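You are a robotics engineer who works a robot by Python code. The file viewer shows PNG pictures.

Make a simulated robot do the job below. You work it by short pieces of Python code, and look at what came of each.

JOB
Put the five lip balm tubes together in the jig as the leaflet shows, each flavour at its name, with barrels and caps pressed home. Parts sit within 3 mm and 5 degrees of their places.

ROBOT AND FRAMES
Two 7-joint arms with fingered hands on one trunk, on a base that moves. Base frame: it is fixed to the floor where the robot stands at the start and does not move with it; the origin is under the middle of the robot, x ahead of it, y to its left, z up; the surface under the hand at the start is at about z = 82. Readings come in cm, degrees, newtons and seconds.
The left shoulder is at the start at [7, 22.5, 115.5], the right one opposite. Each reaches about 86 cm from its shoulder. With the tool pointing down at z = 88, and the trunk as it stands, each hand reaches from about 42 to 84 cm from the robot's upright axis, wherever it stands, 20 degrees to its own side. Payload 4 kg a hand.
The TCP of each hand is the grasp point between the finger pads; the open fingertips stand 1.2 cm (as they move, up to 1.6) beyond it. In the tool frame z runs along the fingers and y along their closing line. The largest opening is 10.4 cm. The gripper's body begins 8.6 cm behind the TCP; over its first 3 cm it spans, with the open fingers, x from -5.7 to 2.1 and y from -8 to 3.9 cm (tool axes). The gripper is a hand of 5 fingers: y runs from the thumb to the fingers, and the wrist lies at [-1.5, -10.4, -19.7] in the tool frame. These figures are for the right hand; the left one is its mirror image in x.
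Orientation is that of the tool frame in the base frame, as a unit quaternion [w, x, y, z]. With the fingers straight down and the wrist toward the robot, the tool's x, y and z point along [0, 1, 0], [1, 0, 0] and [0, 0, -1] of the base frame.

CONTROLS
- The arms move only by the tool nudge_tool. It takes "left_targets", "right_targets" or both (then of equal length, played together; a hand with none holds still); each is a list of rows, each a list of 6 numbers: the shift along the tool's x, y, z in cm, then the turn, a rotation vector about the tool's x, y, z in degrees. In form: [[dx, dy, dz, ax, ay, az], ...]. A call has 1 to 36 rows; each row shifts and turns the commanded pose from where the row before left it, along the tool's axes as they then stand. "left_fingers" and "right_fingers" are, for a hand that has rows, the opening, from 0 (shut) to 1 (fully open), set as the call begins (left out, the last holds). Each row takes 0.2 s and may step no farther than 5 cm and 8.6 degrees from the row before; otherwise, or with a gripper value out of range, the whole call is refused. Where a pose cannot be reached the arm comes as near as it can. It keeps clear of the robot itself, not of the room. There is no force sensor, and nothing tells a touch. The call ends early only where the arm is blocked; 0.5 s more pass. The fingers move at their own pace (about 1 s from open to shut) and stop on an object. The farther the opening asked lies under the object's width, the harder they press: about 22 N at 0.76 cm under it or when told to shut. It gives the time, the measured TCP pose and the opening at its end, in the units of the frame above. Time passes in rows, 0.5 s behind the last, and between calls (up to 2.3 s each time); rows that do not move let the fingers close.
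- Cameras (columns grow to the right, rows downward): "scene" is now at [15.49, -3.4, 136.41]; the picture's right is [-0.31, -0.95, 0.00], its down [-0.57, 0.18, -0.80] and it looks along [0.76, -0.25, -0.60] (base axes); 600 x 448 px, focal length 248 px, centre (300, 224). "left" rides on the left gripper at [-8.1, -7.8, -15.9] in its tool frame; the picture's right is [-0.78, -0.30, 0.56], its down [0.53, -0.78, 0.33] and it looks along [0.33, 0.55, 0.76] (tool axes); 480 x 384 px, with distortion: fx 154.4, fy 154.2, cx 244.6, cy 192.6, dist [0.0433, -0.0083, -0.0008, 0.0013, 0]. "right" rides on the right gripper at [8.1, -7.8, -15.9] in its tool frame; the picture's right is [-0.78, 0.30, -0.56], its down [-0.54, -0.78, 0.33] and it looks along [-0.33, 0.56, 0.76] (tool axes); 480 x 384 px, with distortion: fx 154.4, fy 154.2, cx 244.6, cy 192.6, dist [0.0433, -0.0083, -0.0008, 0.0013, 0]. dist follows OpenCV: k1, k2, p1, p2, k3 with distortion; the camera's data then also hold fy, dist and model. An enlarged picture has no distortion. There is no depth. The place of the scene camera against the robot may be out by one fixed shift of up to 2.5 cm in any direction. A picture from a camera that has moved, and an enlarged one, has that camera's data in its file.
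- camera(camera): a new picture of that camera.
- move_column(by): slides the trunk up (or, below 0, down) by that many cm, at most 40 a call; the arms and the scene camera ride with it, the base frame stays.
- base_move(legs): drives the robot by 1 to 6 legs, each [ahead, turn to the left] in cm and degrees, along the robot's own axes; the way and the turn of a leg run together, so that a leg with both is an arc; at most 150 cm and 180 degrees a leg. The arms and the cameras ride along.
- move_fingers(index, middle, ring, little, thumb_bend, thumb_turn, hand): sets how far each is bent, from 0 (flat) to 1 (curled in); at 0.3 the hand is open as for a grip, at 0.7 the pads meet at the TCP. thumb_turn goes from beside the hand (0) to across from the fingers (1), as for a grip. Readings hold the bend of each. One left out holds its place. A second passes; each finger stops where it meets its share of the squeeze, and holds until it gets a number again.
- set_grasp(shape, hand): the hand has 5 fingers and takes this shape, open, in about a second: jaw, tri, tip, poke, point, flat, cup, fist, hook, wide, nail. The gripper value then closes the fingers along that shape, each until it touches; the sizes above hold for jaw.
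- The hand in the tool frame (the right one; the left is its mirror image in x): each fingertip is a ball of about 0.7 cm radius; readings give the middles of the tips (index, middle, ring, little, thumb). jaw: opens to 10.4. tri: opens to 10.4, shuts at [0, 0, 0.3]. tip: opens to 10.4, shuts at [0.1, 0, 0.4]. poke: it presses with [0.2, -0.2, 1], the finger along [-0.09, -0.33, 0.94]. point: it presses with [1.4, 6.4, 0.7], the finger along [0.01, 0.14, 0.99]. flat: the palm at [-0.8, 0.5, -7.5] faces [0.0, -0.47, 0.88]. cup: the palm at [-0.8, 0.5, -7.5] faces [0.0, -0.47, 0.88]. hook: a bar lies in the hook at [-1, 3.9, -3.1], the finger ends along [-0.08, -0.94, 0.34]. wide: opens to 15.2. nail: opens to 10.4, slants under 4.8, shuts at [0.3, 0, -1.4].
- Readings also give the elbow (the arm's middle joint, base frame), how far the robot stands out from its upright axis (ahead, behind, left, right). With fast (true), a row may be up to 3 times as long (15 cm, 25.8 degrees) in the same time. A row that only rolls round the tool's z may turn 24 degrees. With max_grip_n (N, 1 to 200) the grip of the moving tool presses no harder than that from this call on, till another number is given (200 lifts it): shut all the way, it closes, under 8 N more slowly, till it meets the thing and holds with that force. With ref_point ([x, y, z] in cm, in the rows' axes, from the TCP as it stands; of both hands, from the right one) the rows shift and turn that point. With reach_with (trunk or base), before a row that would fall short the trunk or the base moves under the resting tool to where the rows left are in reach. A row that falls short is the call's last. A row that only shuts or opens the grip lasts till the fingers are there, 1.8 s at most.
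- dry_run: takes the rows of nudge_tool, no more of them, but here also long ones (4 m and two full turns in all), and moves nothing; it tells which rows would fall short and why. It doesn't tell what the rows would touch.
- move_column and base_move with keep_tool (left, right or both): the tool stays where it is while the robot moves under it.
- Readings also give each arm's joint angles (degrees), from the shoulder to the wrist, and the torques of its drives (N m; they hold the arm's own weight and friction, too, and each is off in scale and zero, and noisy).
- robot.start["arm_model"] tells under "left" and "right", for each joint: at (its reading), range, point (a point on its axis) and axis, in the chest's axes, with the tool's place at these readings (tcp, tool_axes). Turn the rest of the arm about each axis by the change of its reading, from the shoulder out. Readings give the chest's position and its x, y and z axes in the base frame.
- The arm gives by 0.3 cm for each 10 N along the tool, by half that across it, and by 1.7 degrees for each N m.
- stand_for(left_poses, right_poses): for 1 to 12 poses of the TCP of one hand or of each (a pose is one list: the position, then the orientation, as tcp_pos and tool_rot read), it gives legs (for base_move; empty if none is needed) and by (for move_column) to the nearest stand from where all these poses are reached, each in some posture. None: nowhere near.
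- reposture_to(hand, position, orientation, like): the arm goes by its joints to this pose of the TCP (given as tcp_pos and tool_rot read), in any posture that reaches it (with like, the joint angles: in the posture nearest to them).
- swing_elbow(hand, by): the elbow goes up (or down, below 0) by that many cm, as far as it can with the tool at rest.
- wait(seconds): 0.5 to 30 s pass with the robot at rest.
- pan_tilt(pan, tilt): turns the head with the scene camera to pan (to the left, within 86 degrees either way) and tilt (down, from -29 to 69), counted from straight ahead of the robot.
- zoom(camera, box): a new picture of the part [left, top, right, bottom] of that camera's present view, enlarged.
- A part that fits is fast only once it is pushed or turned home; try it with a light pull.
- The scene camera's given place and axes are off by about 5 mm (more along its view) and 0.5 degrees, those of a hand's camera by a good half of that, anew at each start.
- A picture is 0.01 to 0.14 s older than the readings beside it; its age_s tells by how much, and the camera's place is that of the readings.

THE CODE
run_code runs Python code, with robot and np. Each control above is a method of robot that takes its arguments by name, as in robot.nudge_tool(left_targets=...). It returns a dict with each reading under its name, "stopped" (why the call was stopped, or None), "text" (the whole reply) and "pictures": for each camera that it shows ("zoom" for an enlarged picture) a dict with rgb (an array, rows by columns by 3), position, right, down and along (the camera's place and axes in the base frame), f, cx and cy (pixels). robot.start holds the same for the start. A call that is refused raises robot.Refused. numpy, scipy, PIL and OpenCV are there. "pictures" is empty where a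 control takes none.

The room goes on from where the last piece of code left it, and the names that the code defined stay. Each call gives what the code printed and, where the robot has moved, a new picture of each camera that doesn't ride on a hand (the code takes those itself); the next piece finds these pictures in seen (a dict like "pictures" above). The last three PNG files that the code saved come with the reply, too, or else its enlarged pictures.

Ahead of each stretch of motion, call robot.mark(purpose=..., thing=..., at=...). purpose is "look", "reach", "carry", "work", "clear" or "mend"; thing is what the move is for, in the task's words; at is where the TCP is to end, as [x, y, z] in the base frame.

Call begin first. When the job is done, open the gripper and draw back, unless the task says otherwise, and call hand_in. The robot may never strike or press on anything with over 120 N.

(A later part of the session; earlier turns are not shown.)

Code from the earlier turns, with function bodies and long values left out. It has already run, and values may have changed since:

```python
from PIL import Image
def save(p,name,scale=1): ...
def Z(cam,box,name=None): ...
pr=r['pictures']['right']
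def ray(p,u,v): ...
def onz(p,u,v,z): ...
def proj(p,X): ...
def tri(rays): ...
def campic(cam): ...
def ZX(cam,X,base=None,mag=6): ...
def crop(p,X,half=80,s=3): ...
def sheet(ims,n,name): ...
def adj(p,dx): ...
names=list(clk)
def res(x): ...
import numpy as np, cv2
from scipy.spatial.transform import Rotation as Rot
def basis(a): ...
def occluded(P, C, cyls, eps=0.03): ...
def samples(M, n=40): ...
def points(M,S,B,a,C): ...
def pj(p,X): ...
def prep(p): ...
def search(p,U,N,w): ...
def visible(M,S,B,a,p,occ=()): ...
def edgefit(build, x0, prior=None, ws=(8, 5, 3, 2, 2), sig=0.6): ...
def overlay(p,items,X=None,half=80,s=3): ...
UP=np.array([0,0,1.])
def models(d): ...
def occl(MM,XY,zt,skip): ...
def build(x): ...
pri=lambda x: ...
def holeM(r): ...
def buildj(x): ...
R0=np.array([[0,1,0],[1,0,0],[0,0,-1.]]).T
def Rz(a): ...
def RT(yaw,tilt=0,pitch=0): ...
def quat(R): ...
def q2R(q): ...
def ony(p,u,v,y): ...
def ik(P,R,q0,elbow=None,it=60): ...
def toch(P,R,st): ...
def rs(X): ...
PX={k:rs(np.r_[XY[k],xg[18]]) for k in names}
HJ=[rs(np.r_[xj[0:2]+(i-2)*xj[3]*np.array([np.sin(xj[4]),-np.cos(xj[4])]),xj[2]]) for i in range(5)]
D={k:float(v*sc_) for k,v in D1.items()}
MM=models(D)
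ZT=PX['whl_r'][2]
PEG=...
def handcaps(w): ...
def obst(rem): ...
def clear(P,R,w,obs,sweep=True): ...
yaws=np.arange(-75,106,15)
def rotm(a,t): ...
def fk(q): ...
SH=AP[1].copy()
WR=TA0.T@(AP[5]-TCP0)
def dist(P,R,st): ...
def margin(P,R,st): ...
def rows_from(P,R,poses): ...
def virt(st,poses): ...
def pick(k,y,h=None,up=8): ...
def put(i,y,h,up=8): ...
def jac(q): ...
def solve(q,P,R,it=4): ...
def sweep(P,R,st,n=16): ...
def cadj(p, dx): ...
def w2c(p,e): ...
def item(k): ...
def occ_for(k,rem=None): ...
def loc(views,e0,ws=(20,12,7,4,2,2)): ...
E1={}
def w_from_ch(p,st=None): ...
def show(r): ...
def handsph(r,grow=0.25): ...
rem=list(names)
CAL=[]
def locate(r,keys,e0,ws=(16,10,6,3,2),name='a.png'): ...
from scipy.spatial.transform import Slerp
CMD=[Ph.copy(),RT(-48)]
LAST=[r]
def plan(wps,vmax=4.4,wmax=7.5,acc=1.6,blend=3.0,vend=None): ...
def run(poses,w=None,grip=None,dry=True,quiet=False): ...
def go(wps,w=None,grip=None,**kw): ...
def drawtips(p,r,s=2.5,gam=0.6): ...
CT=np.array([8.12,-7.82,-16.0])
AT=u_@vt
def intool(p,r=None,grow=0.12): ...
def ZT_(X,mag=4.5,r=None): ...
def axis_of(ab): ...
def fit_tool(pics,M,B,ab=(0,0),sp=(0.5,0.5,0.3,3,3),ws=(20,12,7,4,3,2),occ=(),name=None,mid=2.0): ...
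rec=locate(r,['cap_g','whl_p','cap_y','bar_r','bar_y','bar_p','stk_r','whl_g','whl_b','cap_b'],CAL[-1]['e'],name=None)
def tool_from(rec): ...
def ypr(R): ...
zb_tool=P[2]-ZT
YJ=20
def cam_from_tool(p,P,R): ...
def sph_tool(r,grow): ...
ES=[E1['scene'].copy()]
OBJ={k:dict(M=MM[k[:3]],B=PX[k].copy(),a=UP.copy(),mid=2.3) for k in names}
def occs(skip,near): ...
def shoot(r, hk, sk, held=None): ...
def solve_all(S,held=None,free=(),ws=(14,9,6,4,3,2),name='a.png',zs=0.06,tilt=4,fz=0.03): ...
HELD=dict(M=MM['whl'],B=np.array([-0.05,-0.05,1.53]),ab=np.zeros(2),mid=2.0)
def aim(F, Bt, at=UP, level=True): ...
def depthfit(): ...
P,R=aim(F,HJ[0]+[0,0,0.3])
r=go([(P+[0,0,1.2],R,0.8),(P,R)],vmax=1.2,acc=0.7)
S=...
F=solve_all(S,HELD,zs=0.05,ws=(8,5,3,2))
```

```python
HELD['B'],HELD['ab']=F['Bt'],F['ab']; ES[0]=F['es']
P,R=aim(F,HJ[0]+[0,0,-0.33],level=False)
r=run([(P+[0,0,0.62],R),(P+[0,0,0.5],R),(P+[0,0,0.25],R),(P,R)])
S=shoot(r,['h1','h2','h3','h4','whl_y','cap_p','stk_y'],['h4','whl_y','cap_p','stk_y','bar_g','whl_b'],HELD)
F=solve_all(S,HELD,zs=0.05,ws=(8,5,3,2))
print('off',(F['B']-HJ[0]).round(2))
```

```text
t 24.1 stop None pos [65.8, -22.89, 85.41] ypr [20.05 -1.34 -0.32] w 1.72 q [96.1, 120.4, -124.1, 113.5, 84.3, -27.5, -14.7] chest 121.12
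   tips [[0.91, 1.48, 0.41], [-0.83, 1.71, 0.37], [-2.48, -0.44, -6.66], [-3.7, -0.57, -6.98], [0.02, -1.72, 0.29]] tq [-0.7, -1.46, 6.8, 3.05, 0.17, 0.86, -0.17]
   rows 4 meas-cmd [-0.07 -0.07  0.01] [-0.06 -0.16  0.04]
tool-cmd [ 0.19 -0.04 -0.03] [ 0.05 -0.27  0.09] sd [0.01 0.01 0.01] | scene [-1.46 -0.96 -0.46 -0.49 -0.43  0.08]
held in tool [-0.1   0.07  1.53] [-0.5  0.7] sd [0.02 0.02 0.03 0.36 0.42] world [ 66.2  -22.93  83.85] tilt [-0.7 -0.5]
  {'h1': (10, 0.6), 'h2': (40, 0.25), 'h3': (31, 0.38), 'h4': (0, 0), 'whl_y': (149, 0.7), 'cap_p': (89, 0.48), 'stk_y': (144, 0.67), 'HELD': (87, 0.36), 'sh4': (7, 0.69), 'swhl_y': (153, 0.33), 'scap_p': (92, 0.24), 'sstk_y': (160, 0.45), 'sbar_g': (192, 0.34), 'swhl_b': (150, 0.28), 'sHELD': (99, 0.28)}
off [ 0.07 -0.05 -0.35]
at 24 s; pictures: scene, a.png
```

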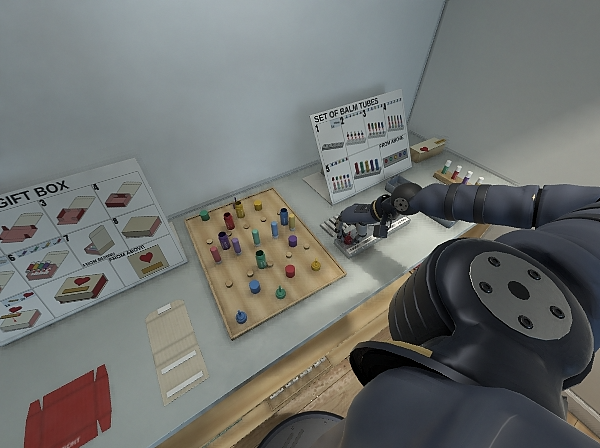

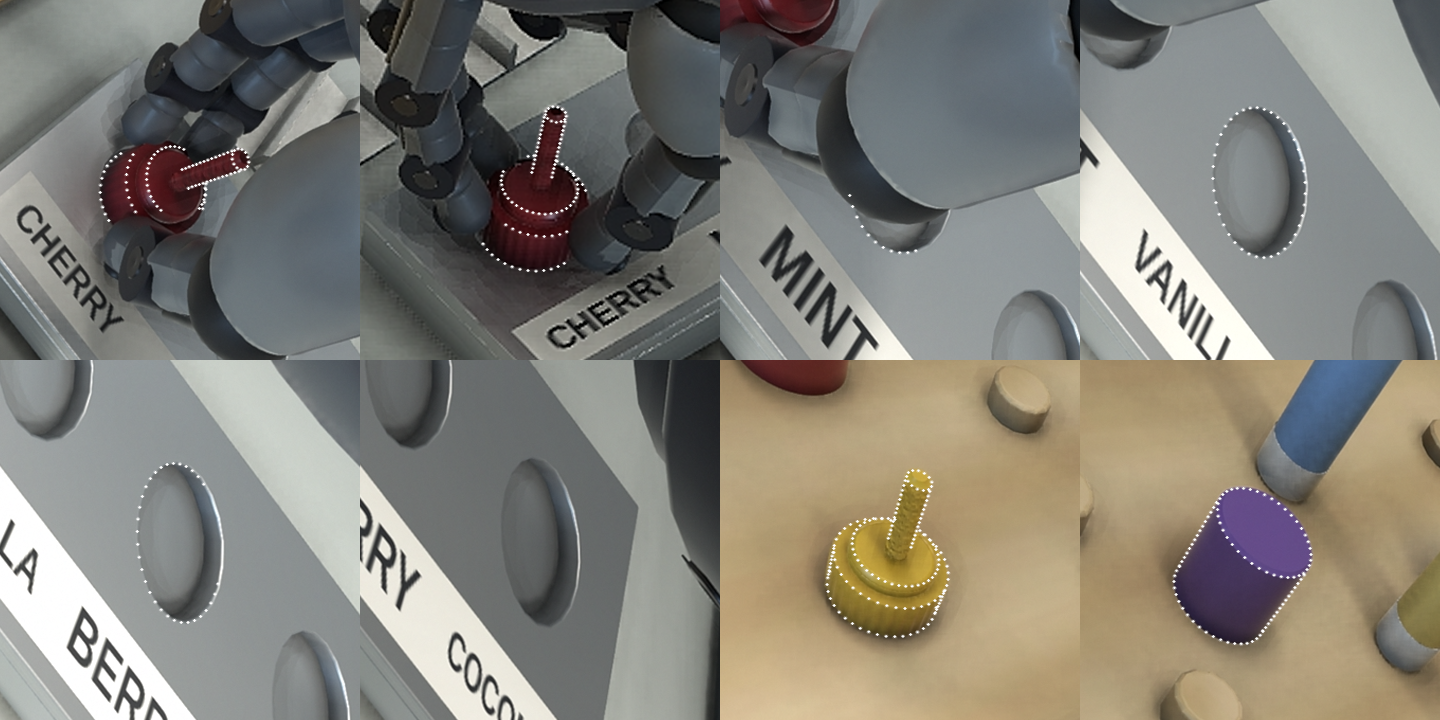

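```python
ES0=E1['scene'].copy(); ES[0]=ES0.copy()
ZH=HJ[0][2]-0.4
def seat(i): return np.r_[HJ[i][:2],ZH]
def hold(n=1): return [(CMD[0].copy(),CMD[1].copy())]*n
def fl(v): return [round(float(a),1) for a in v]
FLAV=dict(r='cherry',g='mint',y='vanilla',p='berry',b='coconut'); KIND=dict(whl='twist base',bar='barrel',stk='balm stick',cap='cap')
def nm(k): return FLAV[k[-1]]+' '+KIND[k[:3]]
OBJ['whl_r']=dict(M=MM['whl'],B=seat(0),a=UP.copy(),mid=2.3); del OBJ['h0']
robot.mark(purpose='clear',thing=nm('whl_r'),at=fl(CMD[0]+[0,0,5]))
r=run(hold(1),w=3.7,dry=False)
k='whl_g'; G=PX[k]+[0,0,1.55]
robot.mark(purpose='reach',thing=nm(k),at=fl(G))
r=go([(np.r_[CMD[0][:2],91.5],CMD[1],1.8),(np.r_[G[:2],91.0],RT(45),2.2),(G,RT(45))],acc=1.3,vend=0.5)
HELD=dict(M=MM['whl'],B=np.array([0,0,1.55]),ab=np.zeros(2),mid=2.0)
S=shoot(r,['whl_g','whl_b','cap_b','cap_r','bar_g','stk_r','stk_p'],['whl_r','h1','h2','h3','h4','whl_y','cap_p','stk_y','whl_b'])
F=solve_all(S,None,free=['whl_r'],fz=0.2)
print('part in tool',(F['R'].T@(OBJ[k]['B']-F['P'])).round(2))
```

```text
t 25.6 stop None pos [65.82, -22.89, 85.4] ypr [20.05 -1.34 -0.32] w 3.92 q [96.1, 120.3, -124.0, 113.5, 84.2, -27.5, -14.6] chest 121.11
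   tips [[0.84, 2.55, 0.39], [-0.79, 2.46, 0.41], [-2.5, -0.69, -5.71], [-3.57, -0.9, -6.41], [0.0, -2.9, 0.24]] tq [-0.44, -1.38, 6.78, 2.99, 0.21, 0.91, -0.15]
   rows 1 meas-cmd [-0.05 -0.07 -0.  ] [-0.06 -0.16  0.04]
t 28.5 stop None pos [64.18, 2.19, 84.31] ypr [45.08 -0.11  0.04] w 3.73 q [82.8, 88.2, -122.2, 134.5, 32.2, -31.5, 43.5] chest 120.34
   tips [[0.84, 2.55, 0.39], [-0.79, 2.46, 0.41], [-2.53, -0.69, -5.44], [-3.65, -0.86, -6.17], [0.05, -2.67, 0.3]] tq [5.53, 1.16, 5.82, 4.36, -0.05, 0.63, -0.11]
   rows 12 meas-cmd [-0.13 -0.13 -0.07] [ 0.11 -0.04  0.08]
tool-cmd [ 0.08  0.04 -0.13] [ 0.19 -0.23  0.05] sd [0.01 0.01 0.02] | scene [-1.57 -1.16 -0.49 -0.63 -0.37 -0.05]
  whl_r [ 66.05 -23.17  83.95] moved [-0.08 -0.29  0.16] tilt [-0.  -0.1]
  {'whl_g': (137, 0.45), 'whl_b': (142, 0.43), 'cap_b': (27, 0.2), 'cap_r': (0, 0), 'bar_g': (0, 0), 'stk_r': (103, 0.32), 'stk_p': (0, 0), 'swhl_r': (22, 0.65), 'sh1': (0, 0), 'sh2': (11, 1.2), 'sh3': (1, 0.13), 'sh4': (0, 0), 'swhl_y': (0, 0), 'scap_p': (67, 0.26), 'sstk_y': (160, 0.46), 'swhl_b': (152, 0.32)}
part in tool [ 0.03 -0.1   1.42]
at 28 s; pictures: scene, a.png
```

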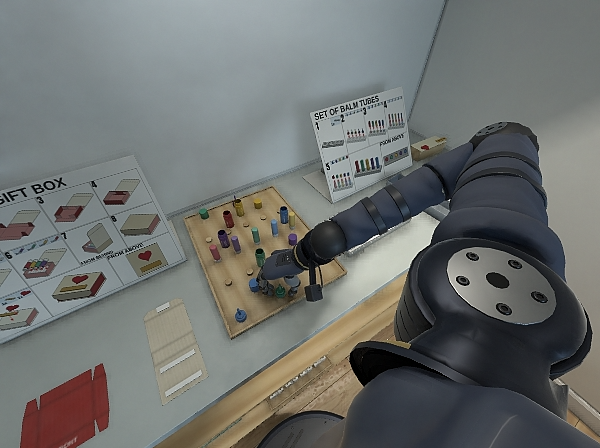

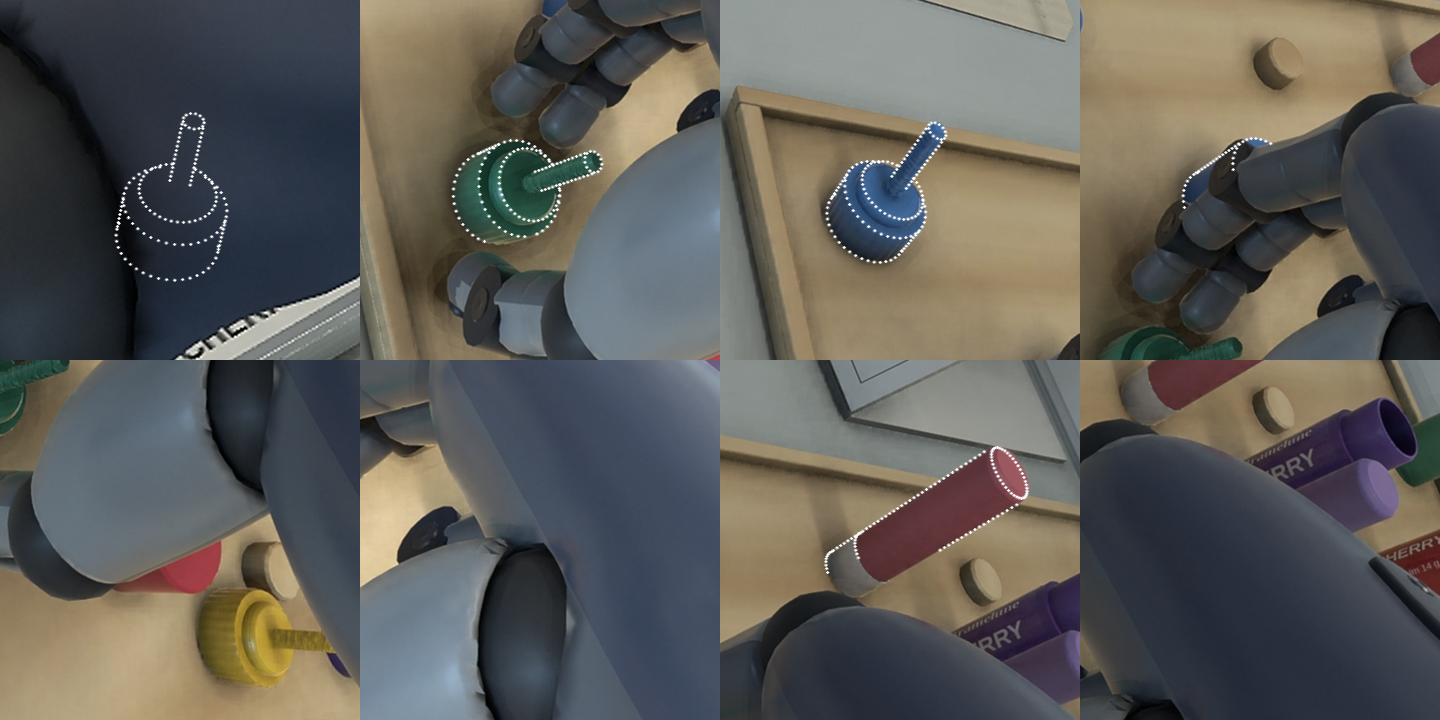

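```python
poly=np.array([(556,345),(590,322),(645,340),(705,380),(765,446),(800,452),(880,459),(960,479),(960,768),(734,768),(679,680),(674,600),(634,552),(594,497),(564,410),(554,380)])/2.
Kh=np.array([[154.4,0,244.6],[0,154.2,192.6],[0,0,1]]); polyn=cv2.undistortPoints(poly[:,None,:],Kh,np.array(pr['dist']))[:,0]
def addmask(p):
    m=np.zeros(p['rgb'].shape[:2],np.uint8); cv2.fillPoly(m,[np.round(polyn*p['f']+[p['cx'],p['cy']]).astype(np.int32)],1); p['_mask']=m>0
def armsph(r,P,R):
    Wp=P+R@WR; El=np.array(r['right_elbow']); ch=np.array(r['chest position']); Sh=ch+np.array(r['chest axes']).T@SH
    o=[np.r_[Wp*(1-t)+El*t,4.6] for t in np.linspace(0,1,12)]+[np.r_[Sh*(1-t)+El*t,6.2] for t in np.linspace(0,1,10)]
    o+=[np.r_[P+R@np.array([-1.5,-8,-16.5]),4.0],np.r_[P+R@np.array([4,-8,-16.5]),1.5]]
    return np.array(o)
def nvis(k,C,sph,b=None):
    o=OBJ[k]; Sm=samples(o['M']); p={'position':C,'_sph':sph}
    v0=visible(o['M'],Sm,o['B'],o['a'],{'position':C}); v=visible(o['M'],Sm,o['B'],o['a'],p,occs(k,o['B']))
    if b is not None:
        Pp,_=points(o['M'],Sm,o['B'],o['a'],C); X=Pp-C; w=X@b['along']; n=np.c_[X@b['right']/w,X@b['down']/w]
        v&=(w>3)&(abs(n[:,0])<1.25)&(abs(n[:,1])<1.05)&np.array([cv2.pointPolygonTest(polyn.astype(np.float32),(float(a),float(c)),False)<0 for a,c in n])
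    return v.sum()/max(v0.sum(),1)
def shoot(r,held=None,must=(),nh=6,ns=6):
    P,R=CMD[0].copy(),CMD[1].copy(); S=dict(P=P,R=R,r=r,hand={},scene={},held={})
    b=cam_from_tool(campic('right'),P,R); H=sph_tool(r,0.15); sw=np.c_[P+H[:,:3]@R.T,H[:,3]]
    near=sorted(OBJ,key=lambda k:(k not in must,np.linalg.norm(OBJ[k]['B'][:2]-P[:2])))
    for k in near:
        if len(S['hand'])>=nh: break
        if nvis(k,b['position'],sw,b)<(0.15 if k in must else 0.5): continue
        X=OBJ[k]['B']+UP*OBJ[k]['mid']
        p=ZX('right',X,b,6 if np.linalg.norm(X-b['position'])>24 or k[0]=='h' else 4.5); p['_sph']=sw; addmask(p); prep(p); S['hand'][k]=p
    if held is not None:
        Xh=P+R@(held['B']+[0,0,-held['mid']]); p=ZX('right',Xh,b,4.5); p['_sph']=sw; addmask(p); prep(p); S['held']['hand']=p
    if ns:
        sb=cadj(campic('scene'),ES[0]); sw2=np.vstack([sw,np.r_[P+R@(CT+[0.3,-0.3,-0.6]),3.0],armsph(r,P,R)])
        for k in near:
            if len(S['scene'])>=ns: break
            if nvis(k,sb['position'],sw2)<(0.15 if k in must else 0.5): continue
            p=ZX('scene',OBJ[k]['B']+UP*OBJ[k]['mid'],sb); p['_sph']=sw2; prep(p); S['scene'][k]=p
        if held is not None and S['scene']:
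            p=ZX('scene',Xh,sb); p['_sph']=sw2; prep(p); S['held']['scene']=p
    return S
def take(k,F,grip):
    Bt=F['R'].T@(OBJ[k]['B']-F['P'])
    r=run(hold(1),w=0,grip=grip,dry=False)
    o=OBJ.pop(k); 
    return dict(M=o['M'],B=np.array([-0.07,0.0,Bt[2]]),ab=np.zeros(2),mid=o['mid'] if k[:3]!='cap' else 1.3,k=k)
HELD=take('whl_g',F,10)
robot.mark(purpose='carry',thing=nm('whl_g'),at=fl(seat(1)+[0,0,1.5]))
T=HJ[1]+[0,0,HELD['B'][2]+0.6]
r=go([(np.r_[CMD[0][:2],91.5],CMD[1],2.0),(np.r_[T[:2],91.5],RT(YJ),2.2),(T,RT(YJ))],acc=1.3,vend=0.4)
S=shoot(r,HELD,must=['whl_r','h1'])
F=solve_all(S,HELD,free=['whl_r'],fz=0.1,zs=0.06)
print('off',(F['B']-HJ[1]).round(2))
```

```text
t 29.6 stop None pos [64.21, 2.18, 84.36] ypr [45.08 -0.11  0.04] w 1.86 q [82.8, 88.2, -122.2, 134.5, 32.3, -31.6, 43.3] chest 120.34
   tips [[0.91, 1.42, 0.39], [-0.8, 1.37, 0.38], [-2.55, -0.73, -5.61], [-3.65, -0.86, -6.17], [0.01, -2.17, 0.28]] tq [4.96, 1.6, 5.58, 4.46, -0.04, 0.58, -0.19]
   rows 1 meas-cmd [-0.1  -0.14 -0.02] [ 0.11 -0.04  0.08]
t 32.7 stop None pos [65.7, -28.01, 86.24] ypr [20.2  -0.23 -0.12] w 1.72 q [89.3, 121.0, -114.4, 106.7, 103.0, -31.8, -32.0] chest 119.43
   tips [[0.91, 1.42, 0.39], [-0.92, 1.31, 0.35], [-2.56, -0.39, -6.57], [-3.72, -0.52, -7.0], [0.02, -2.06, 0.22]] tq [-0.88, 0.79, 7.7, 2.69, 0.23, 0.76, -0.13]
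   rows 13 meas-cmd [-0.1  -0.14  0.02] [-0.04 -0.25  0.2 ]
tool-cmd [ 0.08 -0.12  0.04] [-0.21 -0.2   0.1 ] sd [0.01 0.01 0.01] | scene [-1.62 -1.08 -0.46 -0.59 -0.31  0.01]
held in tool [ 0.12 -0.25  1.44] [-1.8  0.5] sd [0.02 0.03 0.04 0.38 0.38] world [ 65.61 -27.96  84.82] tilt [ 0.9 -1.3]
  whl_r [ 66.14 -22.82  83.7 ] moved [ 0.01  0.06 -0.1 ] tilt [ 0.1 -0.1]
  {'h1': (16, 0.96), 'whl_r': (144, 0.51), 'h3': (40, 0.19), 'h4': (40, 0.29), 'whl_y': (0, 0), 'cap_p': (90, 0.65), 'HELD': (91, 0.41), 'sh1': (19, 0.38), 'swhl_r': (141, 0.25), 'swhl_y': (0, 0), 'scap_p': (92, 0.25), 'sstk_y': (159, 0.42), 'sbar_b': (192, 0.33), 'sHELD': (99, 0.22)}
off [-0.18 -0.09  0.63]
at 33 s; pictures: scene, a.png
```

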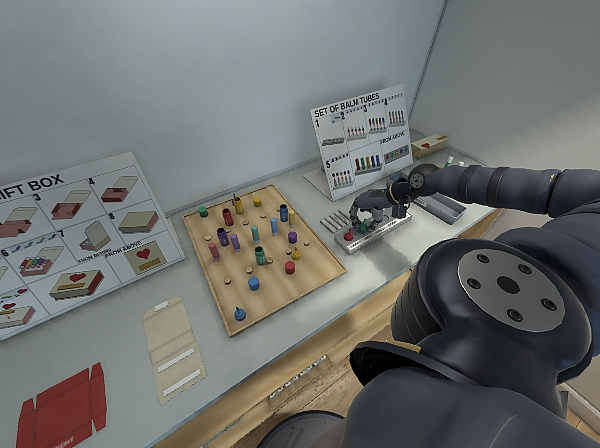

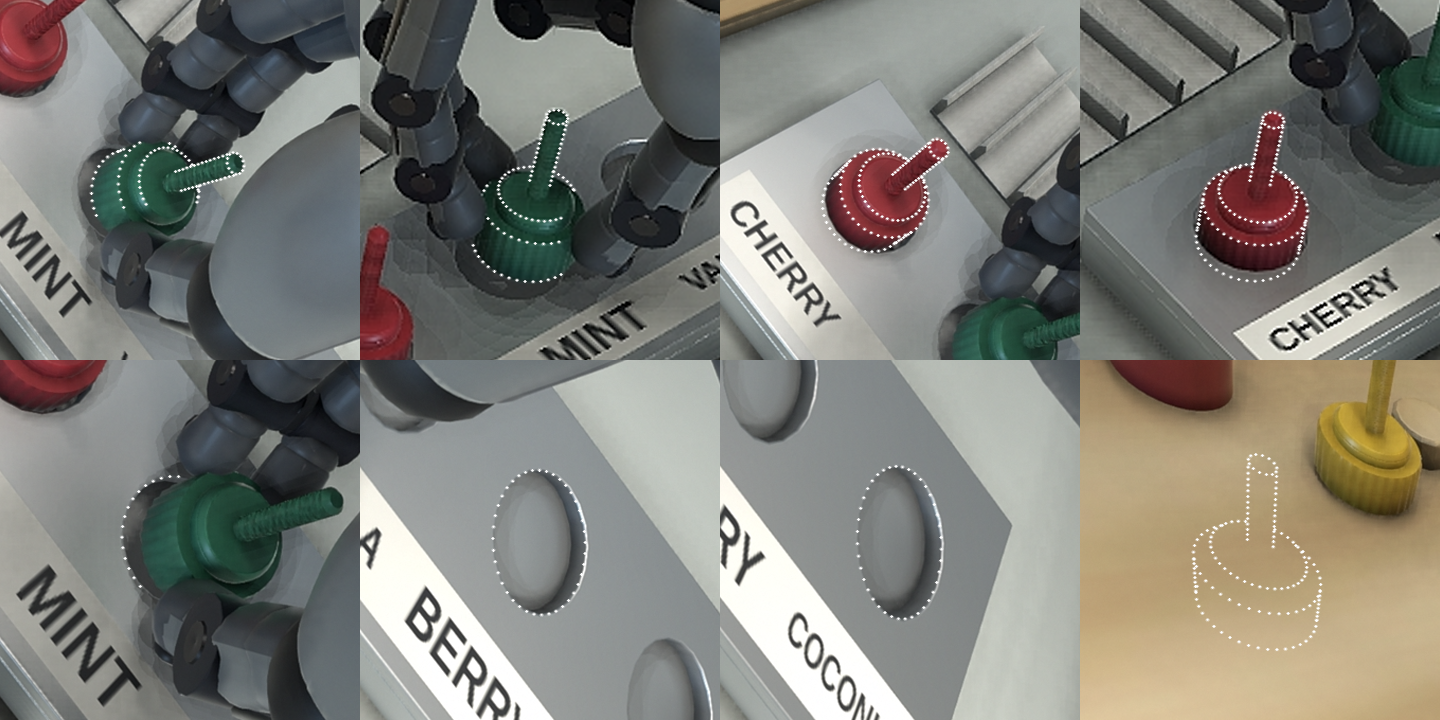

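```python
F_g=F;S_g=S
pt=cadj(Z('scene',[190,180,350,335]),F['es']); 
im=cv2.resize(pt['rgb'],None,fx=2,fy=2,interpolation=cv2.INTER_CUBIC)
for k_,o in OBJ.items():
    Sm=samples(o['M']); Sm=Sm[visible(o['M'],Sm,o['B'],o['a'],pt)]; Pp,_=points(o['M'],Sm,o['B'],o['a'],pt['position'])
    for q in pj(pt,Pp)*2+0.5: cv2.circle(im,(int(q[0]),int(q[1])),1,(255,255,255),-1)
Image.fromarray(im).save('a.png')
# where would old and new place have shown in the hand picture at the mint base?
q={'f':694.8,'cx':0,'cy':0}; q=cam_from_tool(q,PX['whl_g']+[0.08,0.04,1.42],RT(45))
c0=pj(q,(PX['cap_r']+[0,0,2.3])[None])[0]
for X in [PX['whl_y']+[0,0,1.4],np.r_[70.3,-11,ZT+1.4],np.r_[PEG[7],ZT+0.8],np.r_[PEG[8],ZT+0.8]]: print(X.round(1),((pj(q,X[None])[0]-c0)*180/170+180).round(0))
```

```text
[ 65.3 -10.1  84.2] [194. 503.]
[ 70.3 -11.   84.2] [310. 416.]
[73.2 -6.4 83.6] [280. 209.]
[ 72.6 -12.3  83.6] [347. 411.]
at 33 s; pictures: a.png
```

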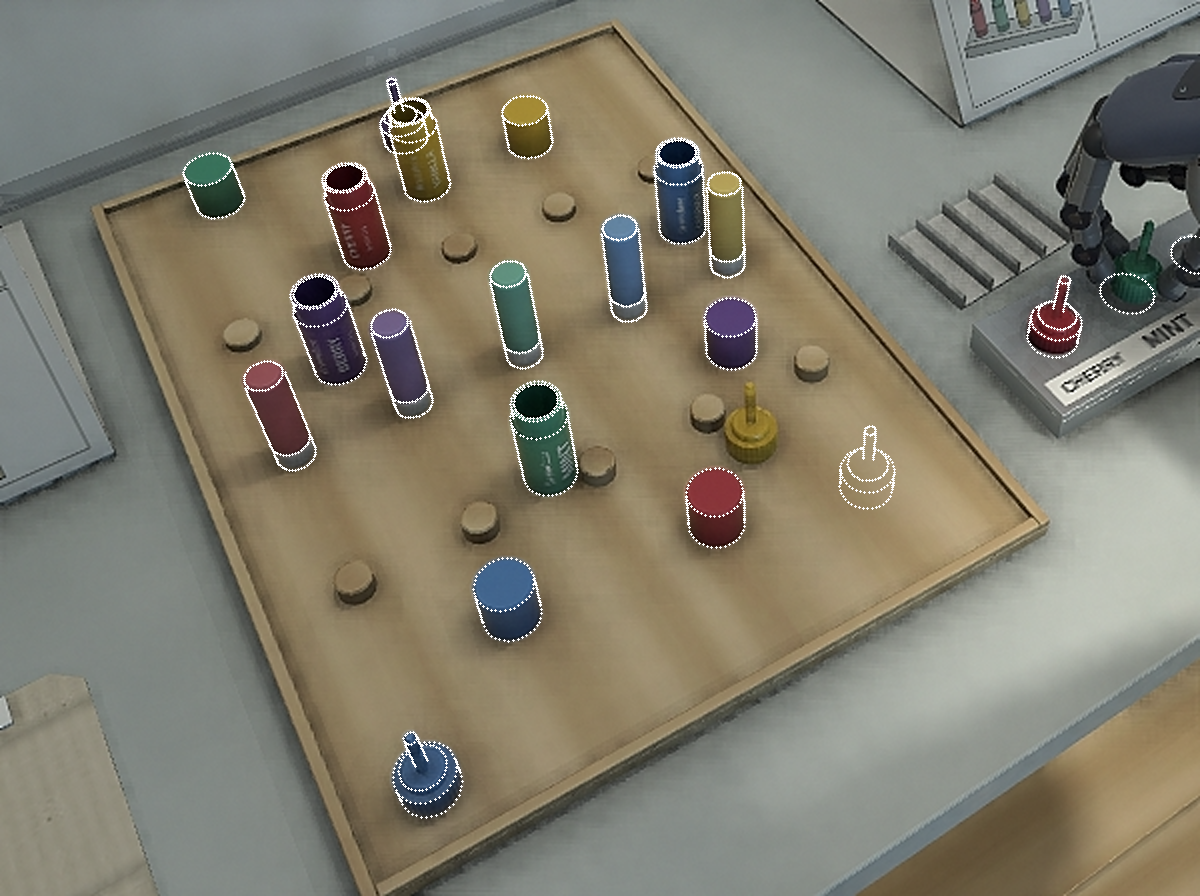

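```python
sv=[CMD[0].copy(),CMD[1].copy()]
CMD[0]=np.array([65.87,-22.82,85.4]);CMD[1]=RT(20)
print([fl(p) for p,_ in plan([(np.r_[CMD[0][:2],91.5],CMD[1],1.8),(np.r_[G[:2],91.0],RT(45),2.2),(G,RT(45))],acc=1.3,vend=0.5)])
CMD[0],CMD[1]=sv
OBJ['whl_r']['B']=F['free']['whl_r'][0]; 
X=onz(pt,750/2,386/2,ZT+D['sh']); OBJ['whl_y']['B']=np.r_[X[:2],ZT]; print(X)
S=shoot(r,HELD,must=['whl_r','h1','whl_y','cap_r'])
HELD['B'],HELD['ab']=F['Bt'],F['ab']
F=solve_all(S,HELD,free=['whl_r','whl_y'],fz=0.05,zs=0.06)
print('off',(F['B']-HJ[1]).round(2))
OBJ['whl_y']['B']=np.r_[F['free']['whl_y'][0][:2],ZT]; PX['whl_y']=OBJ['whl_y']['B'].copy()
def obs_now(skip):
    o=[(np.r_[p,ZT],0.87,0,0.8) for p in PEG]
    for j,v in OBJ.items():
        if j!=skip: o+=[(v['B'],)+tuple(c) for c in v['M']['cyl']]
    return o
print(yaws); print(np.array([clear(PX['whl_y']+[0,0,1.55],RT(y),3.7,obs_now('whl_y')) for y in yaws]).round(1))
```

```text
[[65.9, -22.8, 86.1], [65.9, -22.8, 88.1], [65.8, -22.2, 91.2], [65.6, -18.1, 91.4], [65.3, -13.8, 91.3], [65.1, -9.6, 91.2], [64.8, -5.4, 91.2], [64.5, -1.2, 91.1], [64.3, 2.2, 89.5], [64.3, 2.3, 86.6], [64.3, 2.3, 84.9], [64.3, 2.3, 84.4]]
[70.64525877 -7.24100844 87.27145937]
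tool-cmd [ 0.08 -0.11  0.04] [-0.23 -0.21  0.12] sd [0.01 0.01 0.01] | scene [-1.52 -1.07 -0.47 -0.58 -0.39  0.  ]
held in tool [ 0.12 -0.25  1.44] [-1.8  0.5] sd [0.02 0.03 0.04 0.38 0.39] world [ 65.61 -27.95  84.82] tilt [ 0.9 -1.3]
  whl_r [ 66.13 -22.82  83.7 ] moved [-0.01  0.    0.  ] tilt [0.1 0. ]
  whl_y [70.58 -7.2  82.88] moved [-0.07  0.04  0.04] tilt [0.1 0.4]
  {'h1': (16, 0.78), 'whl_r': (144, 0.53), 'whl_y': (136, 0.46), 'cap_r': (92, 0.66), 'h3': (40, 0.2), 'h4': (40, 0.28), 'HELD': (92, 0.47), 'sh1': (19, 0.4), 'swhl_r': (140, 0.27), 'swhl_y': (154, 0.3), 'scap_r': (92, 0.35), 'scap_p': (92, 0.22), 'sstk_y': (158, 0.41), 'sHELD': (100, 0.22)}
off [-0.19 -0.09  0.62]
[-75 -60 -45 -30 -15   0  15  30  45  60  75  90 105]
[ 0.1 -0.2 -0.1 -0.2 -0.5 -0.5 -0.5 -0.5 -0.5 -0.4  0.2 -0.1 -0.4]
at 33 s; pictures: a.png
```

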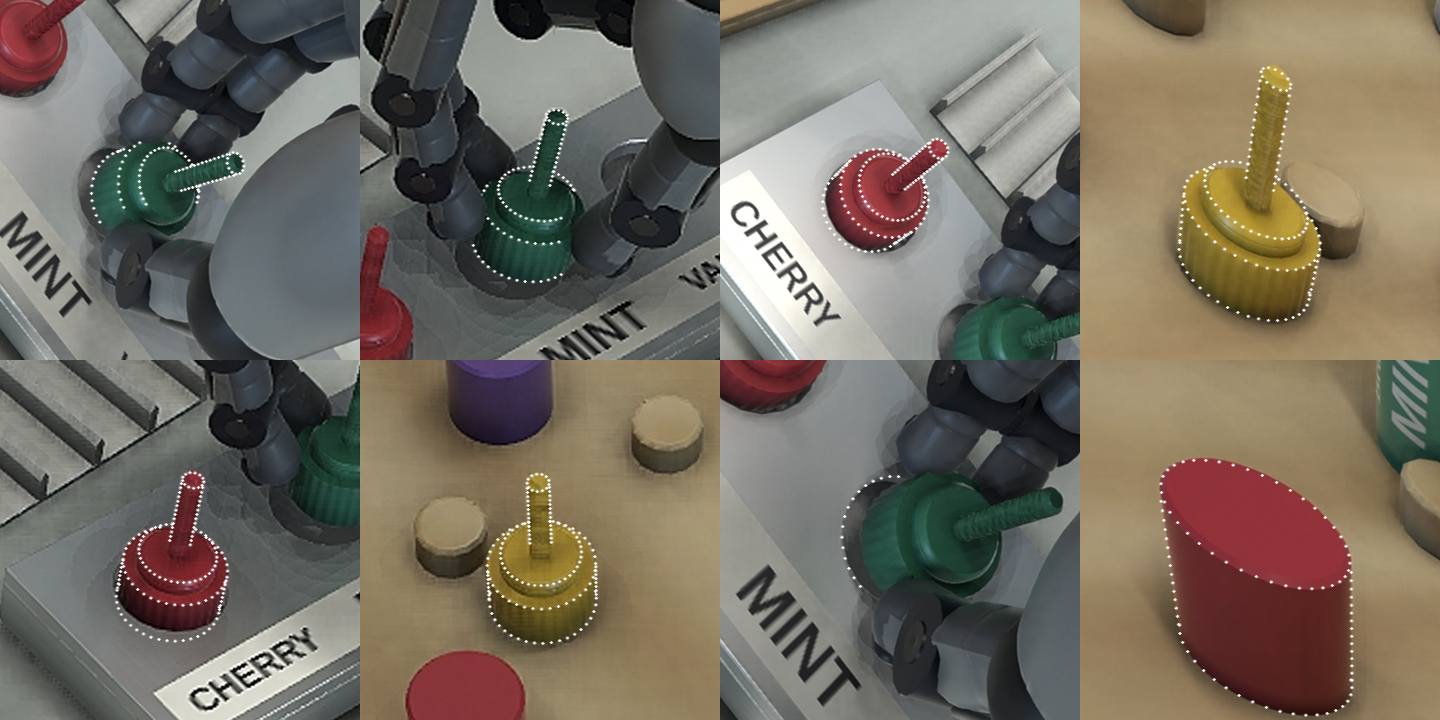

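```python
ZH=83.72
def lower_in(F,i,dz=-0.28):
    P,R=aim(F,HJ[i]+[0,0,dz],level=True); h=CMD[0][2]-P[2]
    Rm=Slerp([0,1],Rot.from_matrix([CMD[1],R]))(0.7).as_matrix()
    return run([(0.7*P+0.3*CMD[0]+[0,0,0.7*h-0.1],Rm),(P+[0,0,0.55*h],R),(P+[0,0,0.25*h],R),(P,R)])
HELD['B'],HELD['ab']=F['Bt'],F['ab']
# the peg beside the vanilla base
pegM=lambda r_,h:dict(cyl=[(r_,0,h)],circ=[(r_,0.02),(r_-0.02,h)],side=[(r_,0.1,h-0.1)])
c=cadj(S['scene']['whl_y'],F['es']); c2=cam_from_tool(S['hand']['whl_y'],F['P'],F['R']); ocy=occs(None,OBJ['whl_y']['B']); ocy=[o for o in ocy if o[2]!=0.95]
xp,sd,info=edgefit(lambda x:[(p_,pegM(x[2],x[3]),np.r_[x[:2],ZT],UP,ocy) for p_ in (c,c2)],np.r_[PEG[7],0.85,0.8],ws=(6,4,2,2)); print('peg',xp.round(2),info)
PEG[7]=xp[:2]
r=lower_in(F,1)
S=shoot(r,HELD,must=['whl_r'])
F=solve_all(S,HELD,zs=0.05,ws=(8,5,3,2))
print('off',(F['B']-HJ[1]).round(2))
ob=obs_now('whl_y')
for w in (3.2,3.5):
    for y in range(70,96,5):
        print(w,y,[round(clear(PX['whl_y']+[0,0,1.55]+RT(y)@[0,dy,0],RT(y),w,ob),2) for dy in (0,-0.15,-0.3)])
```

```text
peg [73.08 -6.35  0.87  0.88] [(70, 0.2), (33, 0.32)]
t 33.8 stop None pos [65.83, -27.71, 85.23] ypr [20.21 -0.19 -1.27] w 1.76 q [88.6, 120.0, -116.0, 107.1, 100.7, -28.8, -30.3] chest 119.43
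   tips [[0.96, 1.33, 0.37], [-0.92, 1.31, 0.35], [-2.56, -0.39, -6.57], [-3.72, -0.52, -7.0], [-0.09, -1.95, 0.34]] tq [-1.17, -0.47, 6.84, 2.7, 0.29, 0.59, -0.11]
   rows 4 meas-cmd [-0.13  0.04 -0.09] [0.17 0.32 0.2 ]
tool-cmd [ 0.1   0.01 -0.01] [-0.02 -0.02  0.12] sd [0.01 0.   0.01] | scene [-1.5  -1.01 -0.44 -0.54 -0.4   0.  ]
held in tool [ 0.02 -0.21  1.45] [-1.  -0.2] sd [0.02 0.02 0.03 0.38 0.39] world [ 65.88 -27.83  83.86] tilt [-0.8  0.3]
  {'whl_r': (135, 0.56), 'h3': (40, 0.5), 'h4': (40, 0.5), 'cap_p': (89, 0.69), 'stk_y': (148, 0.53), 'whl_y': (133, 0.92), 'HELD': (87, 0.52), 'swhl_r': (139, 0.34), 'scap_p': (92, 0.2), 'sstk_y': (158, 0.4), 'swhl_y': (152, 0.49), 'sbar_b': (193, 0.31), 'scap_r': (92, 0.38), 'sHELD': (95, 0.42)}
off [ 0.08  0.04 -0.34]
3.2 70 [np.float64(-0.16), np.float64(-0.21), np.float64(-0.26)]
3.2 75 [np.float64(0.04), np.float64(-0.03), np.float64(-0.09)]
3.2 80 [np.float64(0.24), np.float64(0.16), np.float64(0.09)]
3.2 85 [np.float64(0.2), np.float64(0.27), np.float64(0.27)]
3.2 90 [np.float64(0.05), np.float64(0.14), np.float64(0.23)]
3.2 95 [np.float64(-0.07), np.float64(0.04), np.float64(0.15)]
3.5 70 [np.float64(-0.09), np.float64(-0.16), np.float64(-0.21)]
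3.5 75 [np.float64(0.12), np.float64(0.04), np.float64(-0.03)]
3.5 80 [np.float64(0.32), np.float64(0.24), np.float64(0.16)]
3.5 85 [np.float64(0.15), np.float64(0.21), np.float64(0.29)]
3.5 90 [np.float64(-0.02), np.float64(0.06), np.float64(0.16)]
3.5 95 [np.float64(-0.16), np.float64(-0.05), np.float64(0.06)]
at 34 s; pictures: scene, a.png
```

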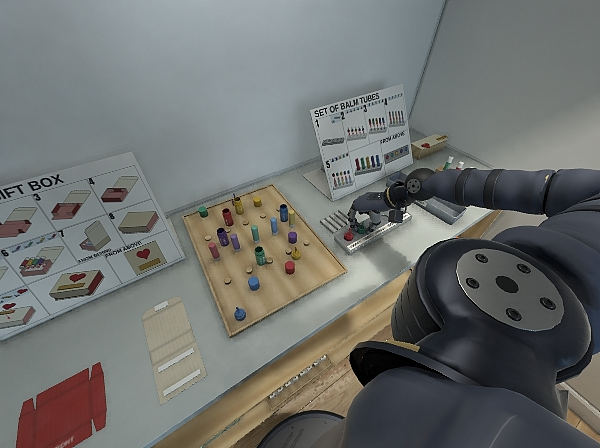

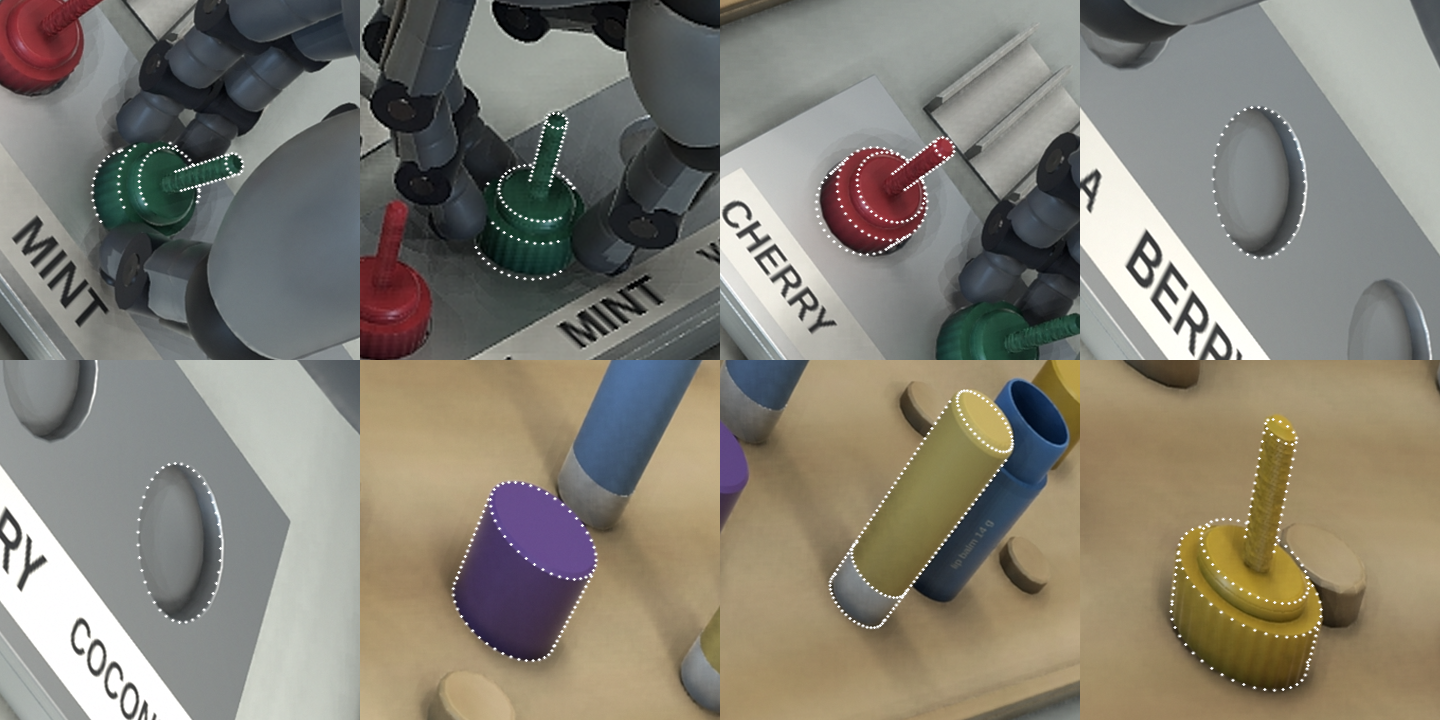

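```python
def placed(k,B):
    OBJ[k]=dict(M=MM[k[:3]],B=np.array(B,float),a=UP.copy(),mid=2.3)
placed('whl_g',seat(1)); del OBJ['h1']
def traycheck(keys=None,name='b.png'):
    # are the parts on the tray still where the map has them? (scene camera, nothing moves)
    r=LAST[0]; P,R=CMD; H=sph_tool(r,0.15); sw=np.c_[P+H[:,:3]@R.T,H[:,3]]
    sb=cadj(campic('scene'),ES[0]); sw2=np.vstack([sw,np.r_[P+R@(CT+[0.3,-0.3,-0.6]),3.0],armsph(r,P,R)]); V={}
    ks=[k for k in OBJ if k[0]!='h' and OBJ[k]['B'][1]>-18 and nvis(k,sb['position'],sw2)>0.3]
    for k in ks:
        p=ZX('scene',OBJ[k]['B']+UP*OBJ[k]['mid'],sb); p['_sph']=sw2; prep(p); V[k]=p; 
    oc={k:occs(k,OBJ[k]['B']) for k in V}
    def b(x):
        c=cadj(next(iter(V.values())),x); g={a:c[a] for a in ['position','right','down','along']}
        return [({**p,**g},OBJ[k]['M'],OBJ[k]['B'],OBJ[k]['a'],oc[k]) for k,p in V.items()]
    x,sd,info=edgefit(b,ES[0],lambda x:(x-ES[0])/0.1,ws=(6,4,3))
    bad=[]
    for k,i,o in zip(V,info,b(x)):
        Sm=samples(o[1]); n=visible(o[1],Sm,o[2],o[3],o[0],o[4]).sum()
        if i[0]<0.75*n or i[1]>0.7: bad.append((k,i,int(n)))
    print('tray check:',len(V),'seen, doubtful:',bad,'hidden:',[k for k in OBJ if k[0]!='h' and OBJ[k]['B'][1]>-18 and k not in V])
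    return bad
traycheck()
robot.mark(purpose='clear',thing=nm('whl_g'),at=fl(CMD[0]+[0,0,6]))
r=run(hold(1),w=3.3,dry=False)
k='whl_y'; Rg=RT(85); G=OBJ[k]['B']+[0,0,1.58]+Rg@[0.05,-0.05,0]
robot.mark(purpose='reach',thing=nm(k),at=fl(G))
r=go([(np.r_[CMD[0][:2],92.5],CMD[1],2.0),(np.r_[G[:2],92.5],Rg,2.0),(G+[0,0,4.0],Rg)],acc=1.3,vend=0.5)
S=shoot(r,None,must=[k,'cap_r'])
F=solve_all(S,None,free=[k])
print('part in tool',(F['R'].T@(F['free'][k][0]-F['P'])).round(2))
```

```text
tray check: 18 seen, doubtful: [] hidden: []
t 35.3 stop None pos [65.86, -27.68, 85.22] ypr [20.21 -0.19 -1.27] w 3.39 q [88.5, 120.0, -116.0, 107.1, 100.7, -28.7, -30.3] chest 119.43
   tips [[0.81, 2.22, 0.39], [-0.94, 2.24, 0.24], [-2.48, -0.72, -5.59], [-3.56, -0.88, -6.32], [-0.04, -2.39, 0.29]] tq [-0.48, 0.53, 7.28, 2.5, 0.32, 0.76, -0.18]
   rows 1 meas-cmd [-0.1   0.07 -0.1 ] [0.17 0.32 0.2 ]
t 38.8 stop None pos [70.42, -7.15, 88.36] ypr [84.96 -0.23  0.01] w 3.11 q [86.3, 90.6, -107.9, 106.1, 121.9, -51.7, -72.7] chest 119.91
   tips [[0.8, 2.29, 0.45], [-0.85, 2.26, 0.47], [-2.47, -0.71, -5.47], [-3.59, -0.9, -6.11], [-0.04, -2.39, 0.29]] tq [6.07, 0.49, 6.95, 1.82, 0.76, 0.46, -0.19]
   rows 15 meas-cmd [-0.1   0.09 -0.05] [ 0.23 -0.01 -0.04]
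tool-cmd [ 0.15  0.23 -0.  ] [ 0.25  0.03 -0.09] sd [0.01 0.01 0.01] | scene [-1.59 -1.14 -0.47 -0.63 -0.33  0.07]
  whl_y [70.6  -7.17 82.85] moved [0.03 0.03 0.02] tilt [-0.1 -0. ]
  {'whl_y': (141, 0.56), 'cap_r': (91, 0.42), 'cap_p': (42, 0.59), 'stk_y': (140, 0.5), 'cap_b': (92, 0.35), 'whl_b': (140, 0.53), 'swhl_y': (135, 0.46), 'scap_r': (92, 0.27), 'scap_p': (47, 0.23), 'sbar_g': (190, 0.44), 'sstk_b': (85, 0.32), 'sstk_g': (158, 0.3)}
part in tool [ 0.05 -0.19  5.56]
at 39 s; pictures: scene, a.png
```

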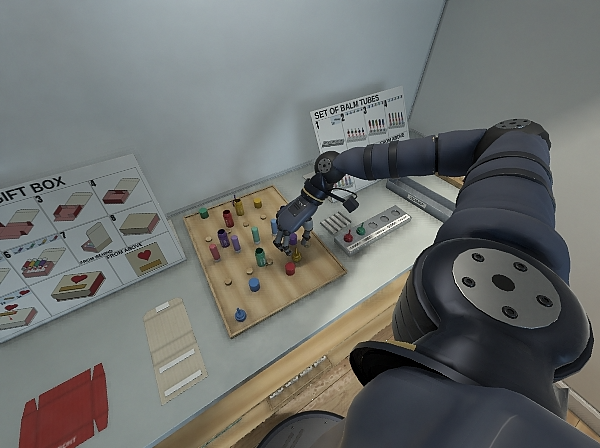

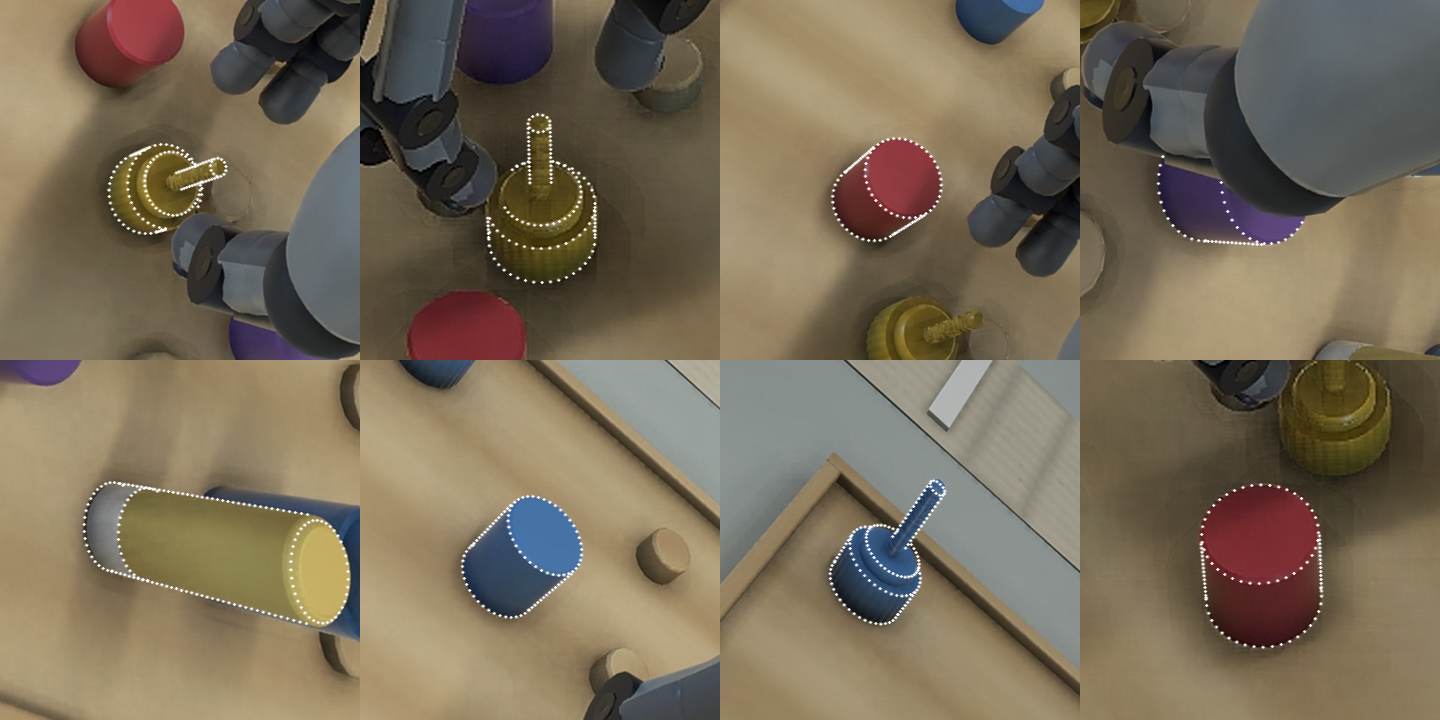

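```python
OBJ[k]['B'][:2]=F['free'][k][0][:2]
def to_grasp(F,k,want,R=None):
    # commanded TCP that puts the part's bottom at want (tool axes)
    return OBJ[k]['B']-F['R']@np.array(want)-(F['P']-F['cmd'][0])
G=to_grasp(F,k,[0.0,0.0,1.56])
r=go([(G+[0,0,2.6],CMD[1],0.6),(G,CMD[1])],vmax=1.5,acc=0.9,vend=0.4)
S=shoot(r,None,must=[k,'cap_r'],ns=0)
F=solve_all(S,None,free=[k,'cap_r'])
print('part in tool',(F['R'].T@(F['free'][k][0]-F['P'])).round(2))
```

```text
t 40.0 stop None pos [70.57, -7.51, 84.31] ypr [84.96 -0.22  0.12] w 3.11 q [81.6, 87.7, -110.5, 102.8, 124.9, -45.9, -78.6] chest 119.91
   tips [[0.8, 2.29, 0.45], [-0.85, 2.26, 0.47], [-2.47, -0.71, -5.47], [-3.59, -0.9, -6.11], [-0.04, -2.39, 0.29]] tq [6.42, 1.92, 6.78, 2.04, 0.75, 0.2, -0.21]
   rows 5 meas-cmd [ 0.11 -0.1  -0.09] [ 0.23  0.1  -0.04]
tool-cmd [ 0.09  0.16 -0.03] [ 0.08  0.05 -0.25] sd [0.02 0.01 0.02] | scene [-1.61 -1.11 -0.49 -0.61 -0.31 -0.  ]
  whl_y [70.59 -7.11 82.84] moved [-0.02  0.06  0.01] tilt [0.4 0.3]
  cap_r [67.9  -3.18 82.84] moved [-0.04  0.06  0.01] tilt [-0.3 -0.1]
  {'whl_y': (143, 0.46), 'cap_r': (89, 0.31), 'stk_y': (83, 0.36), 'cap_b': (92, 0.42), 'whl_b': (134, 0.53)}
part in tool [-0.03  0.14  1.53]
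at 40 s; pictures: scene, a.png
```

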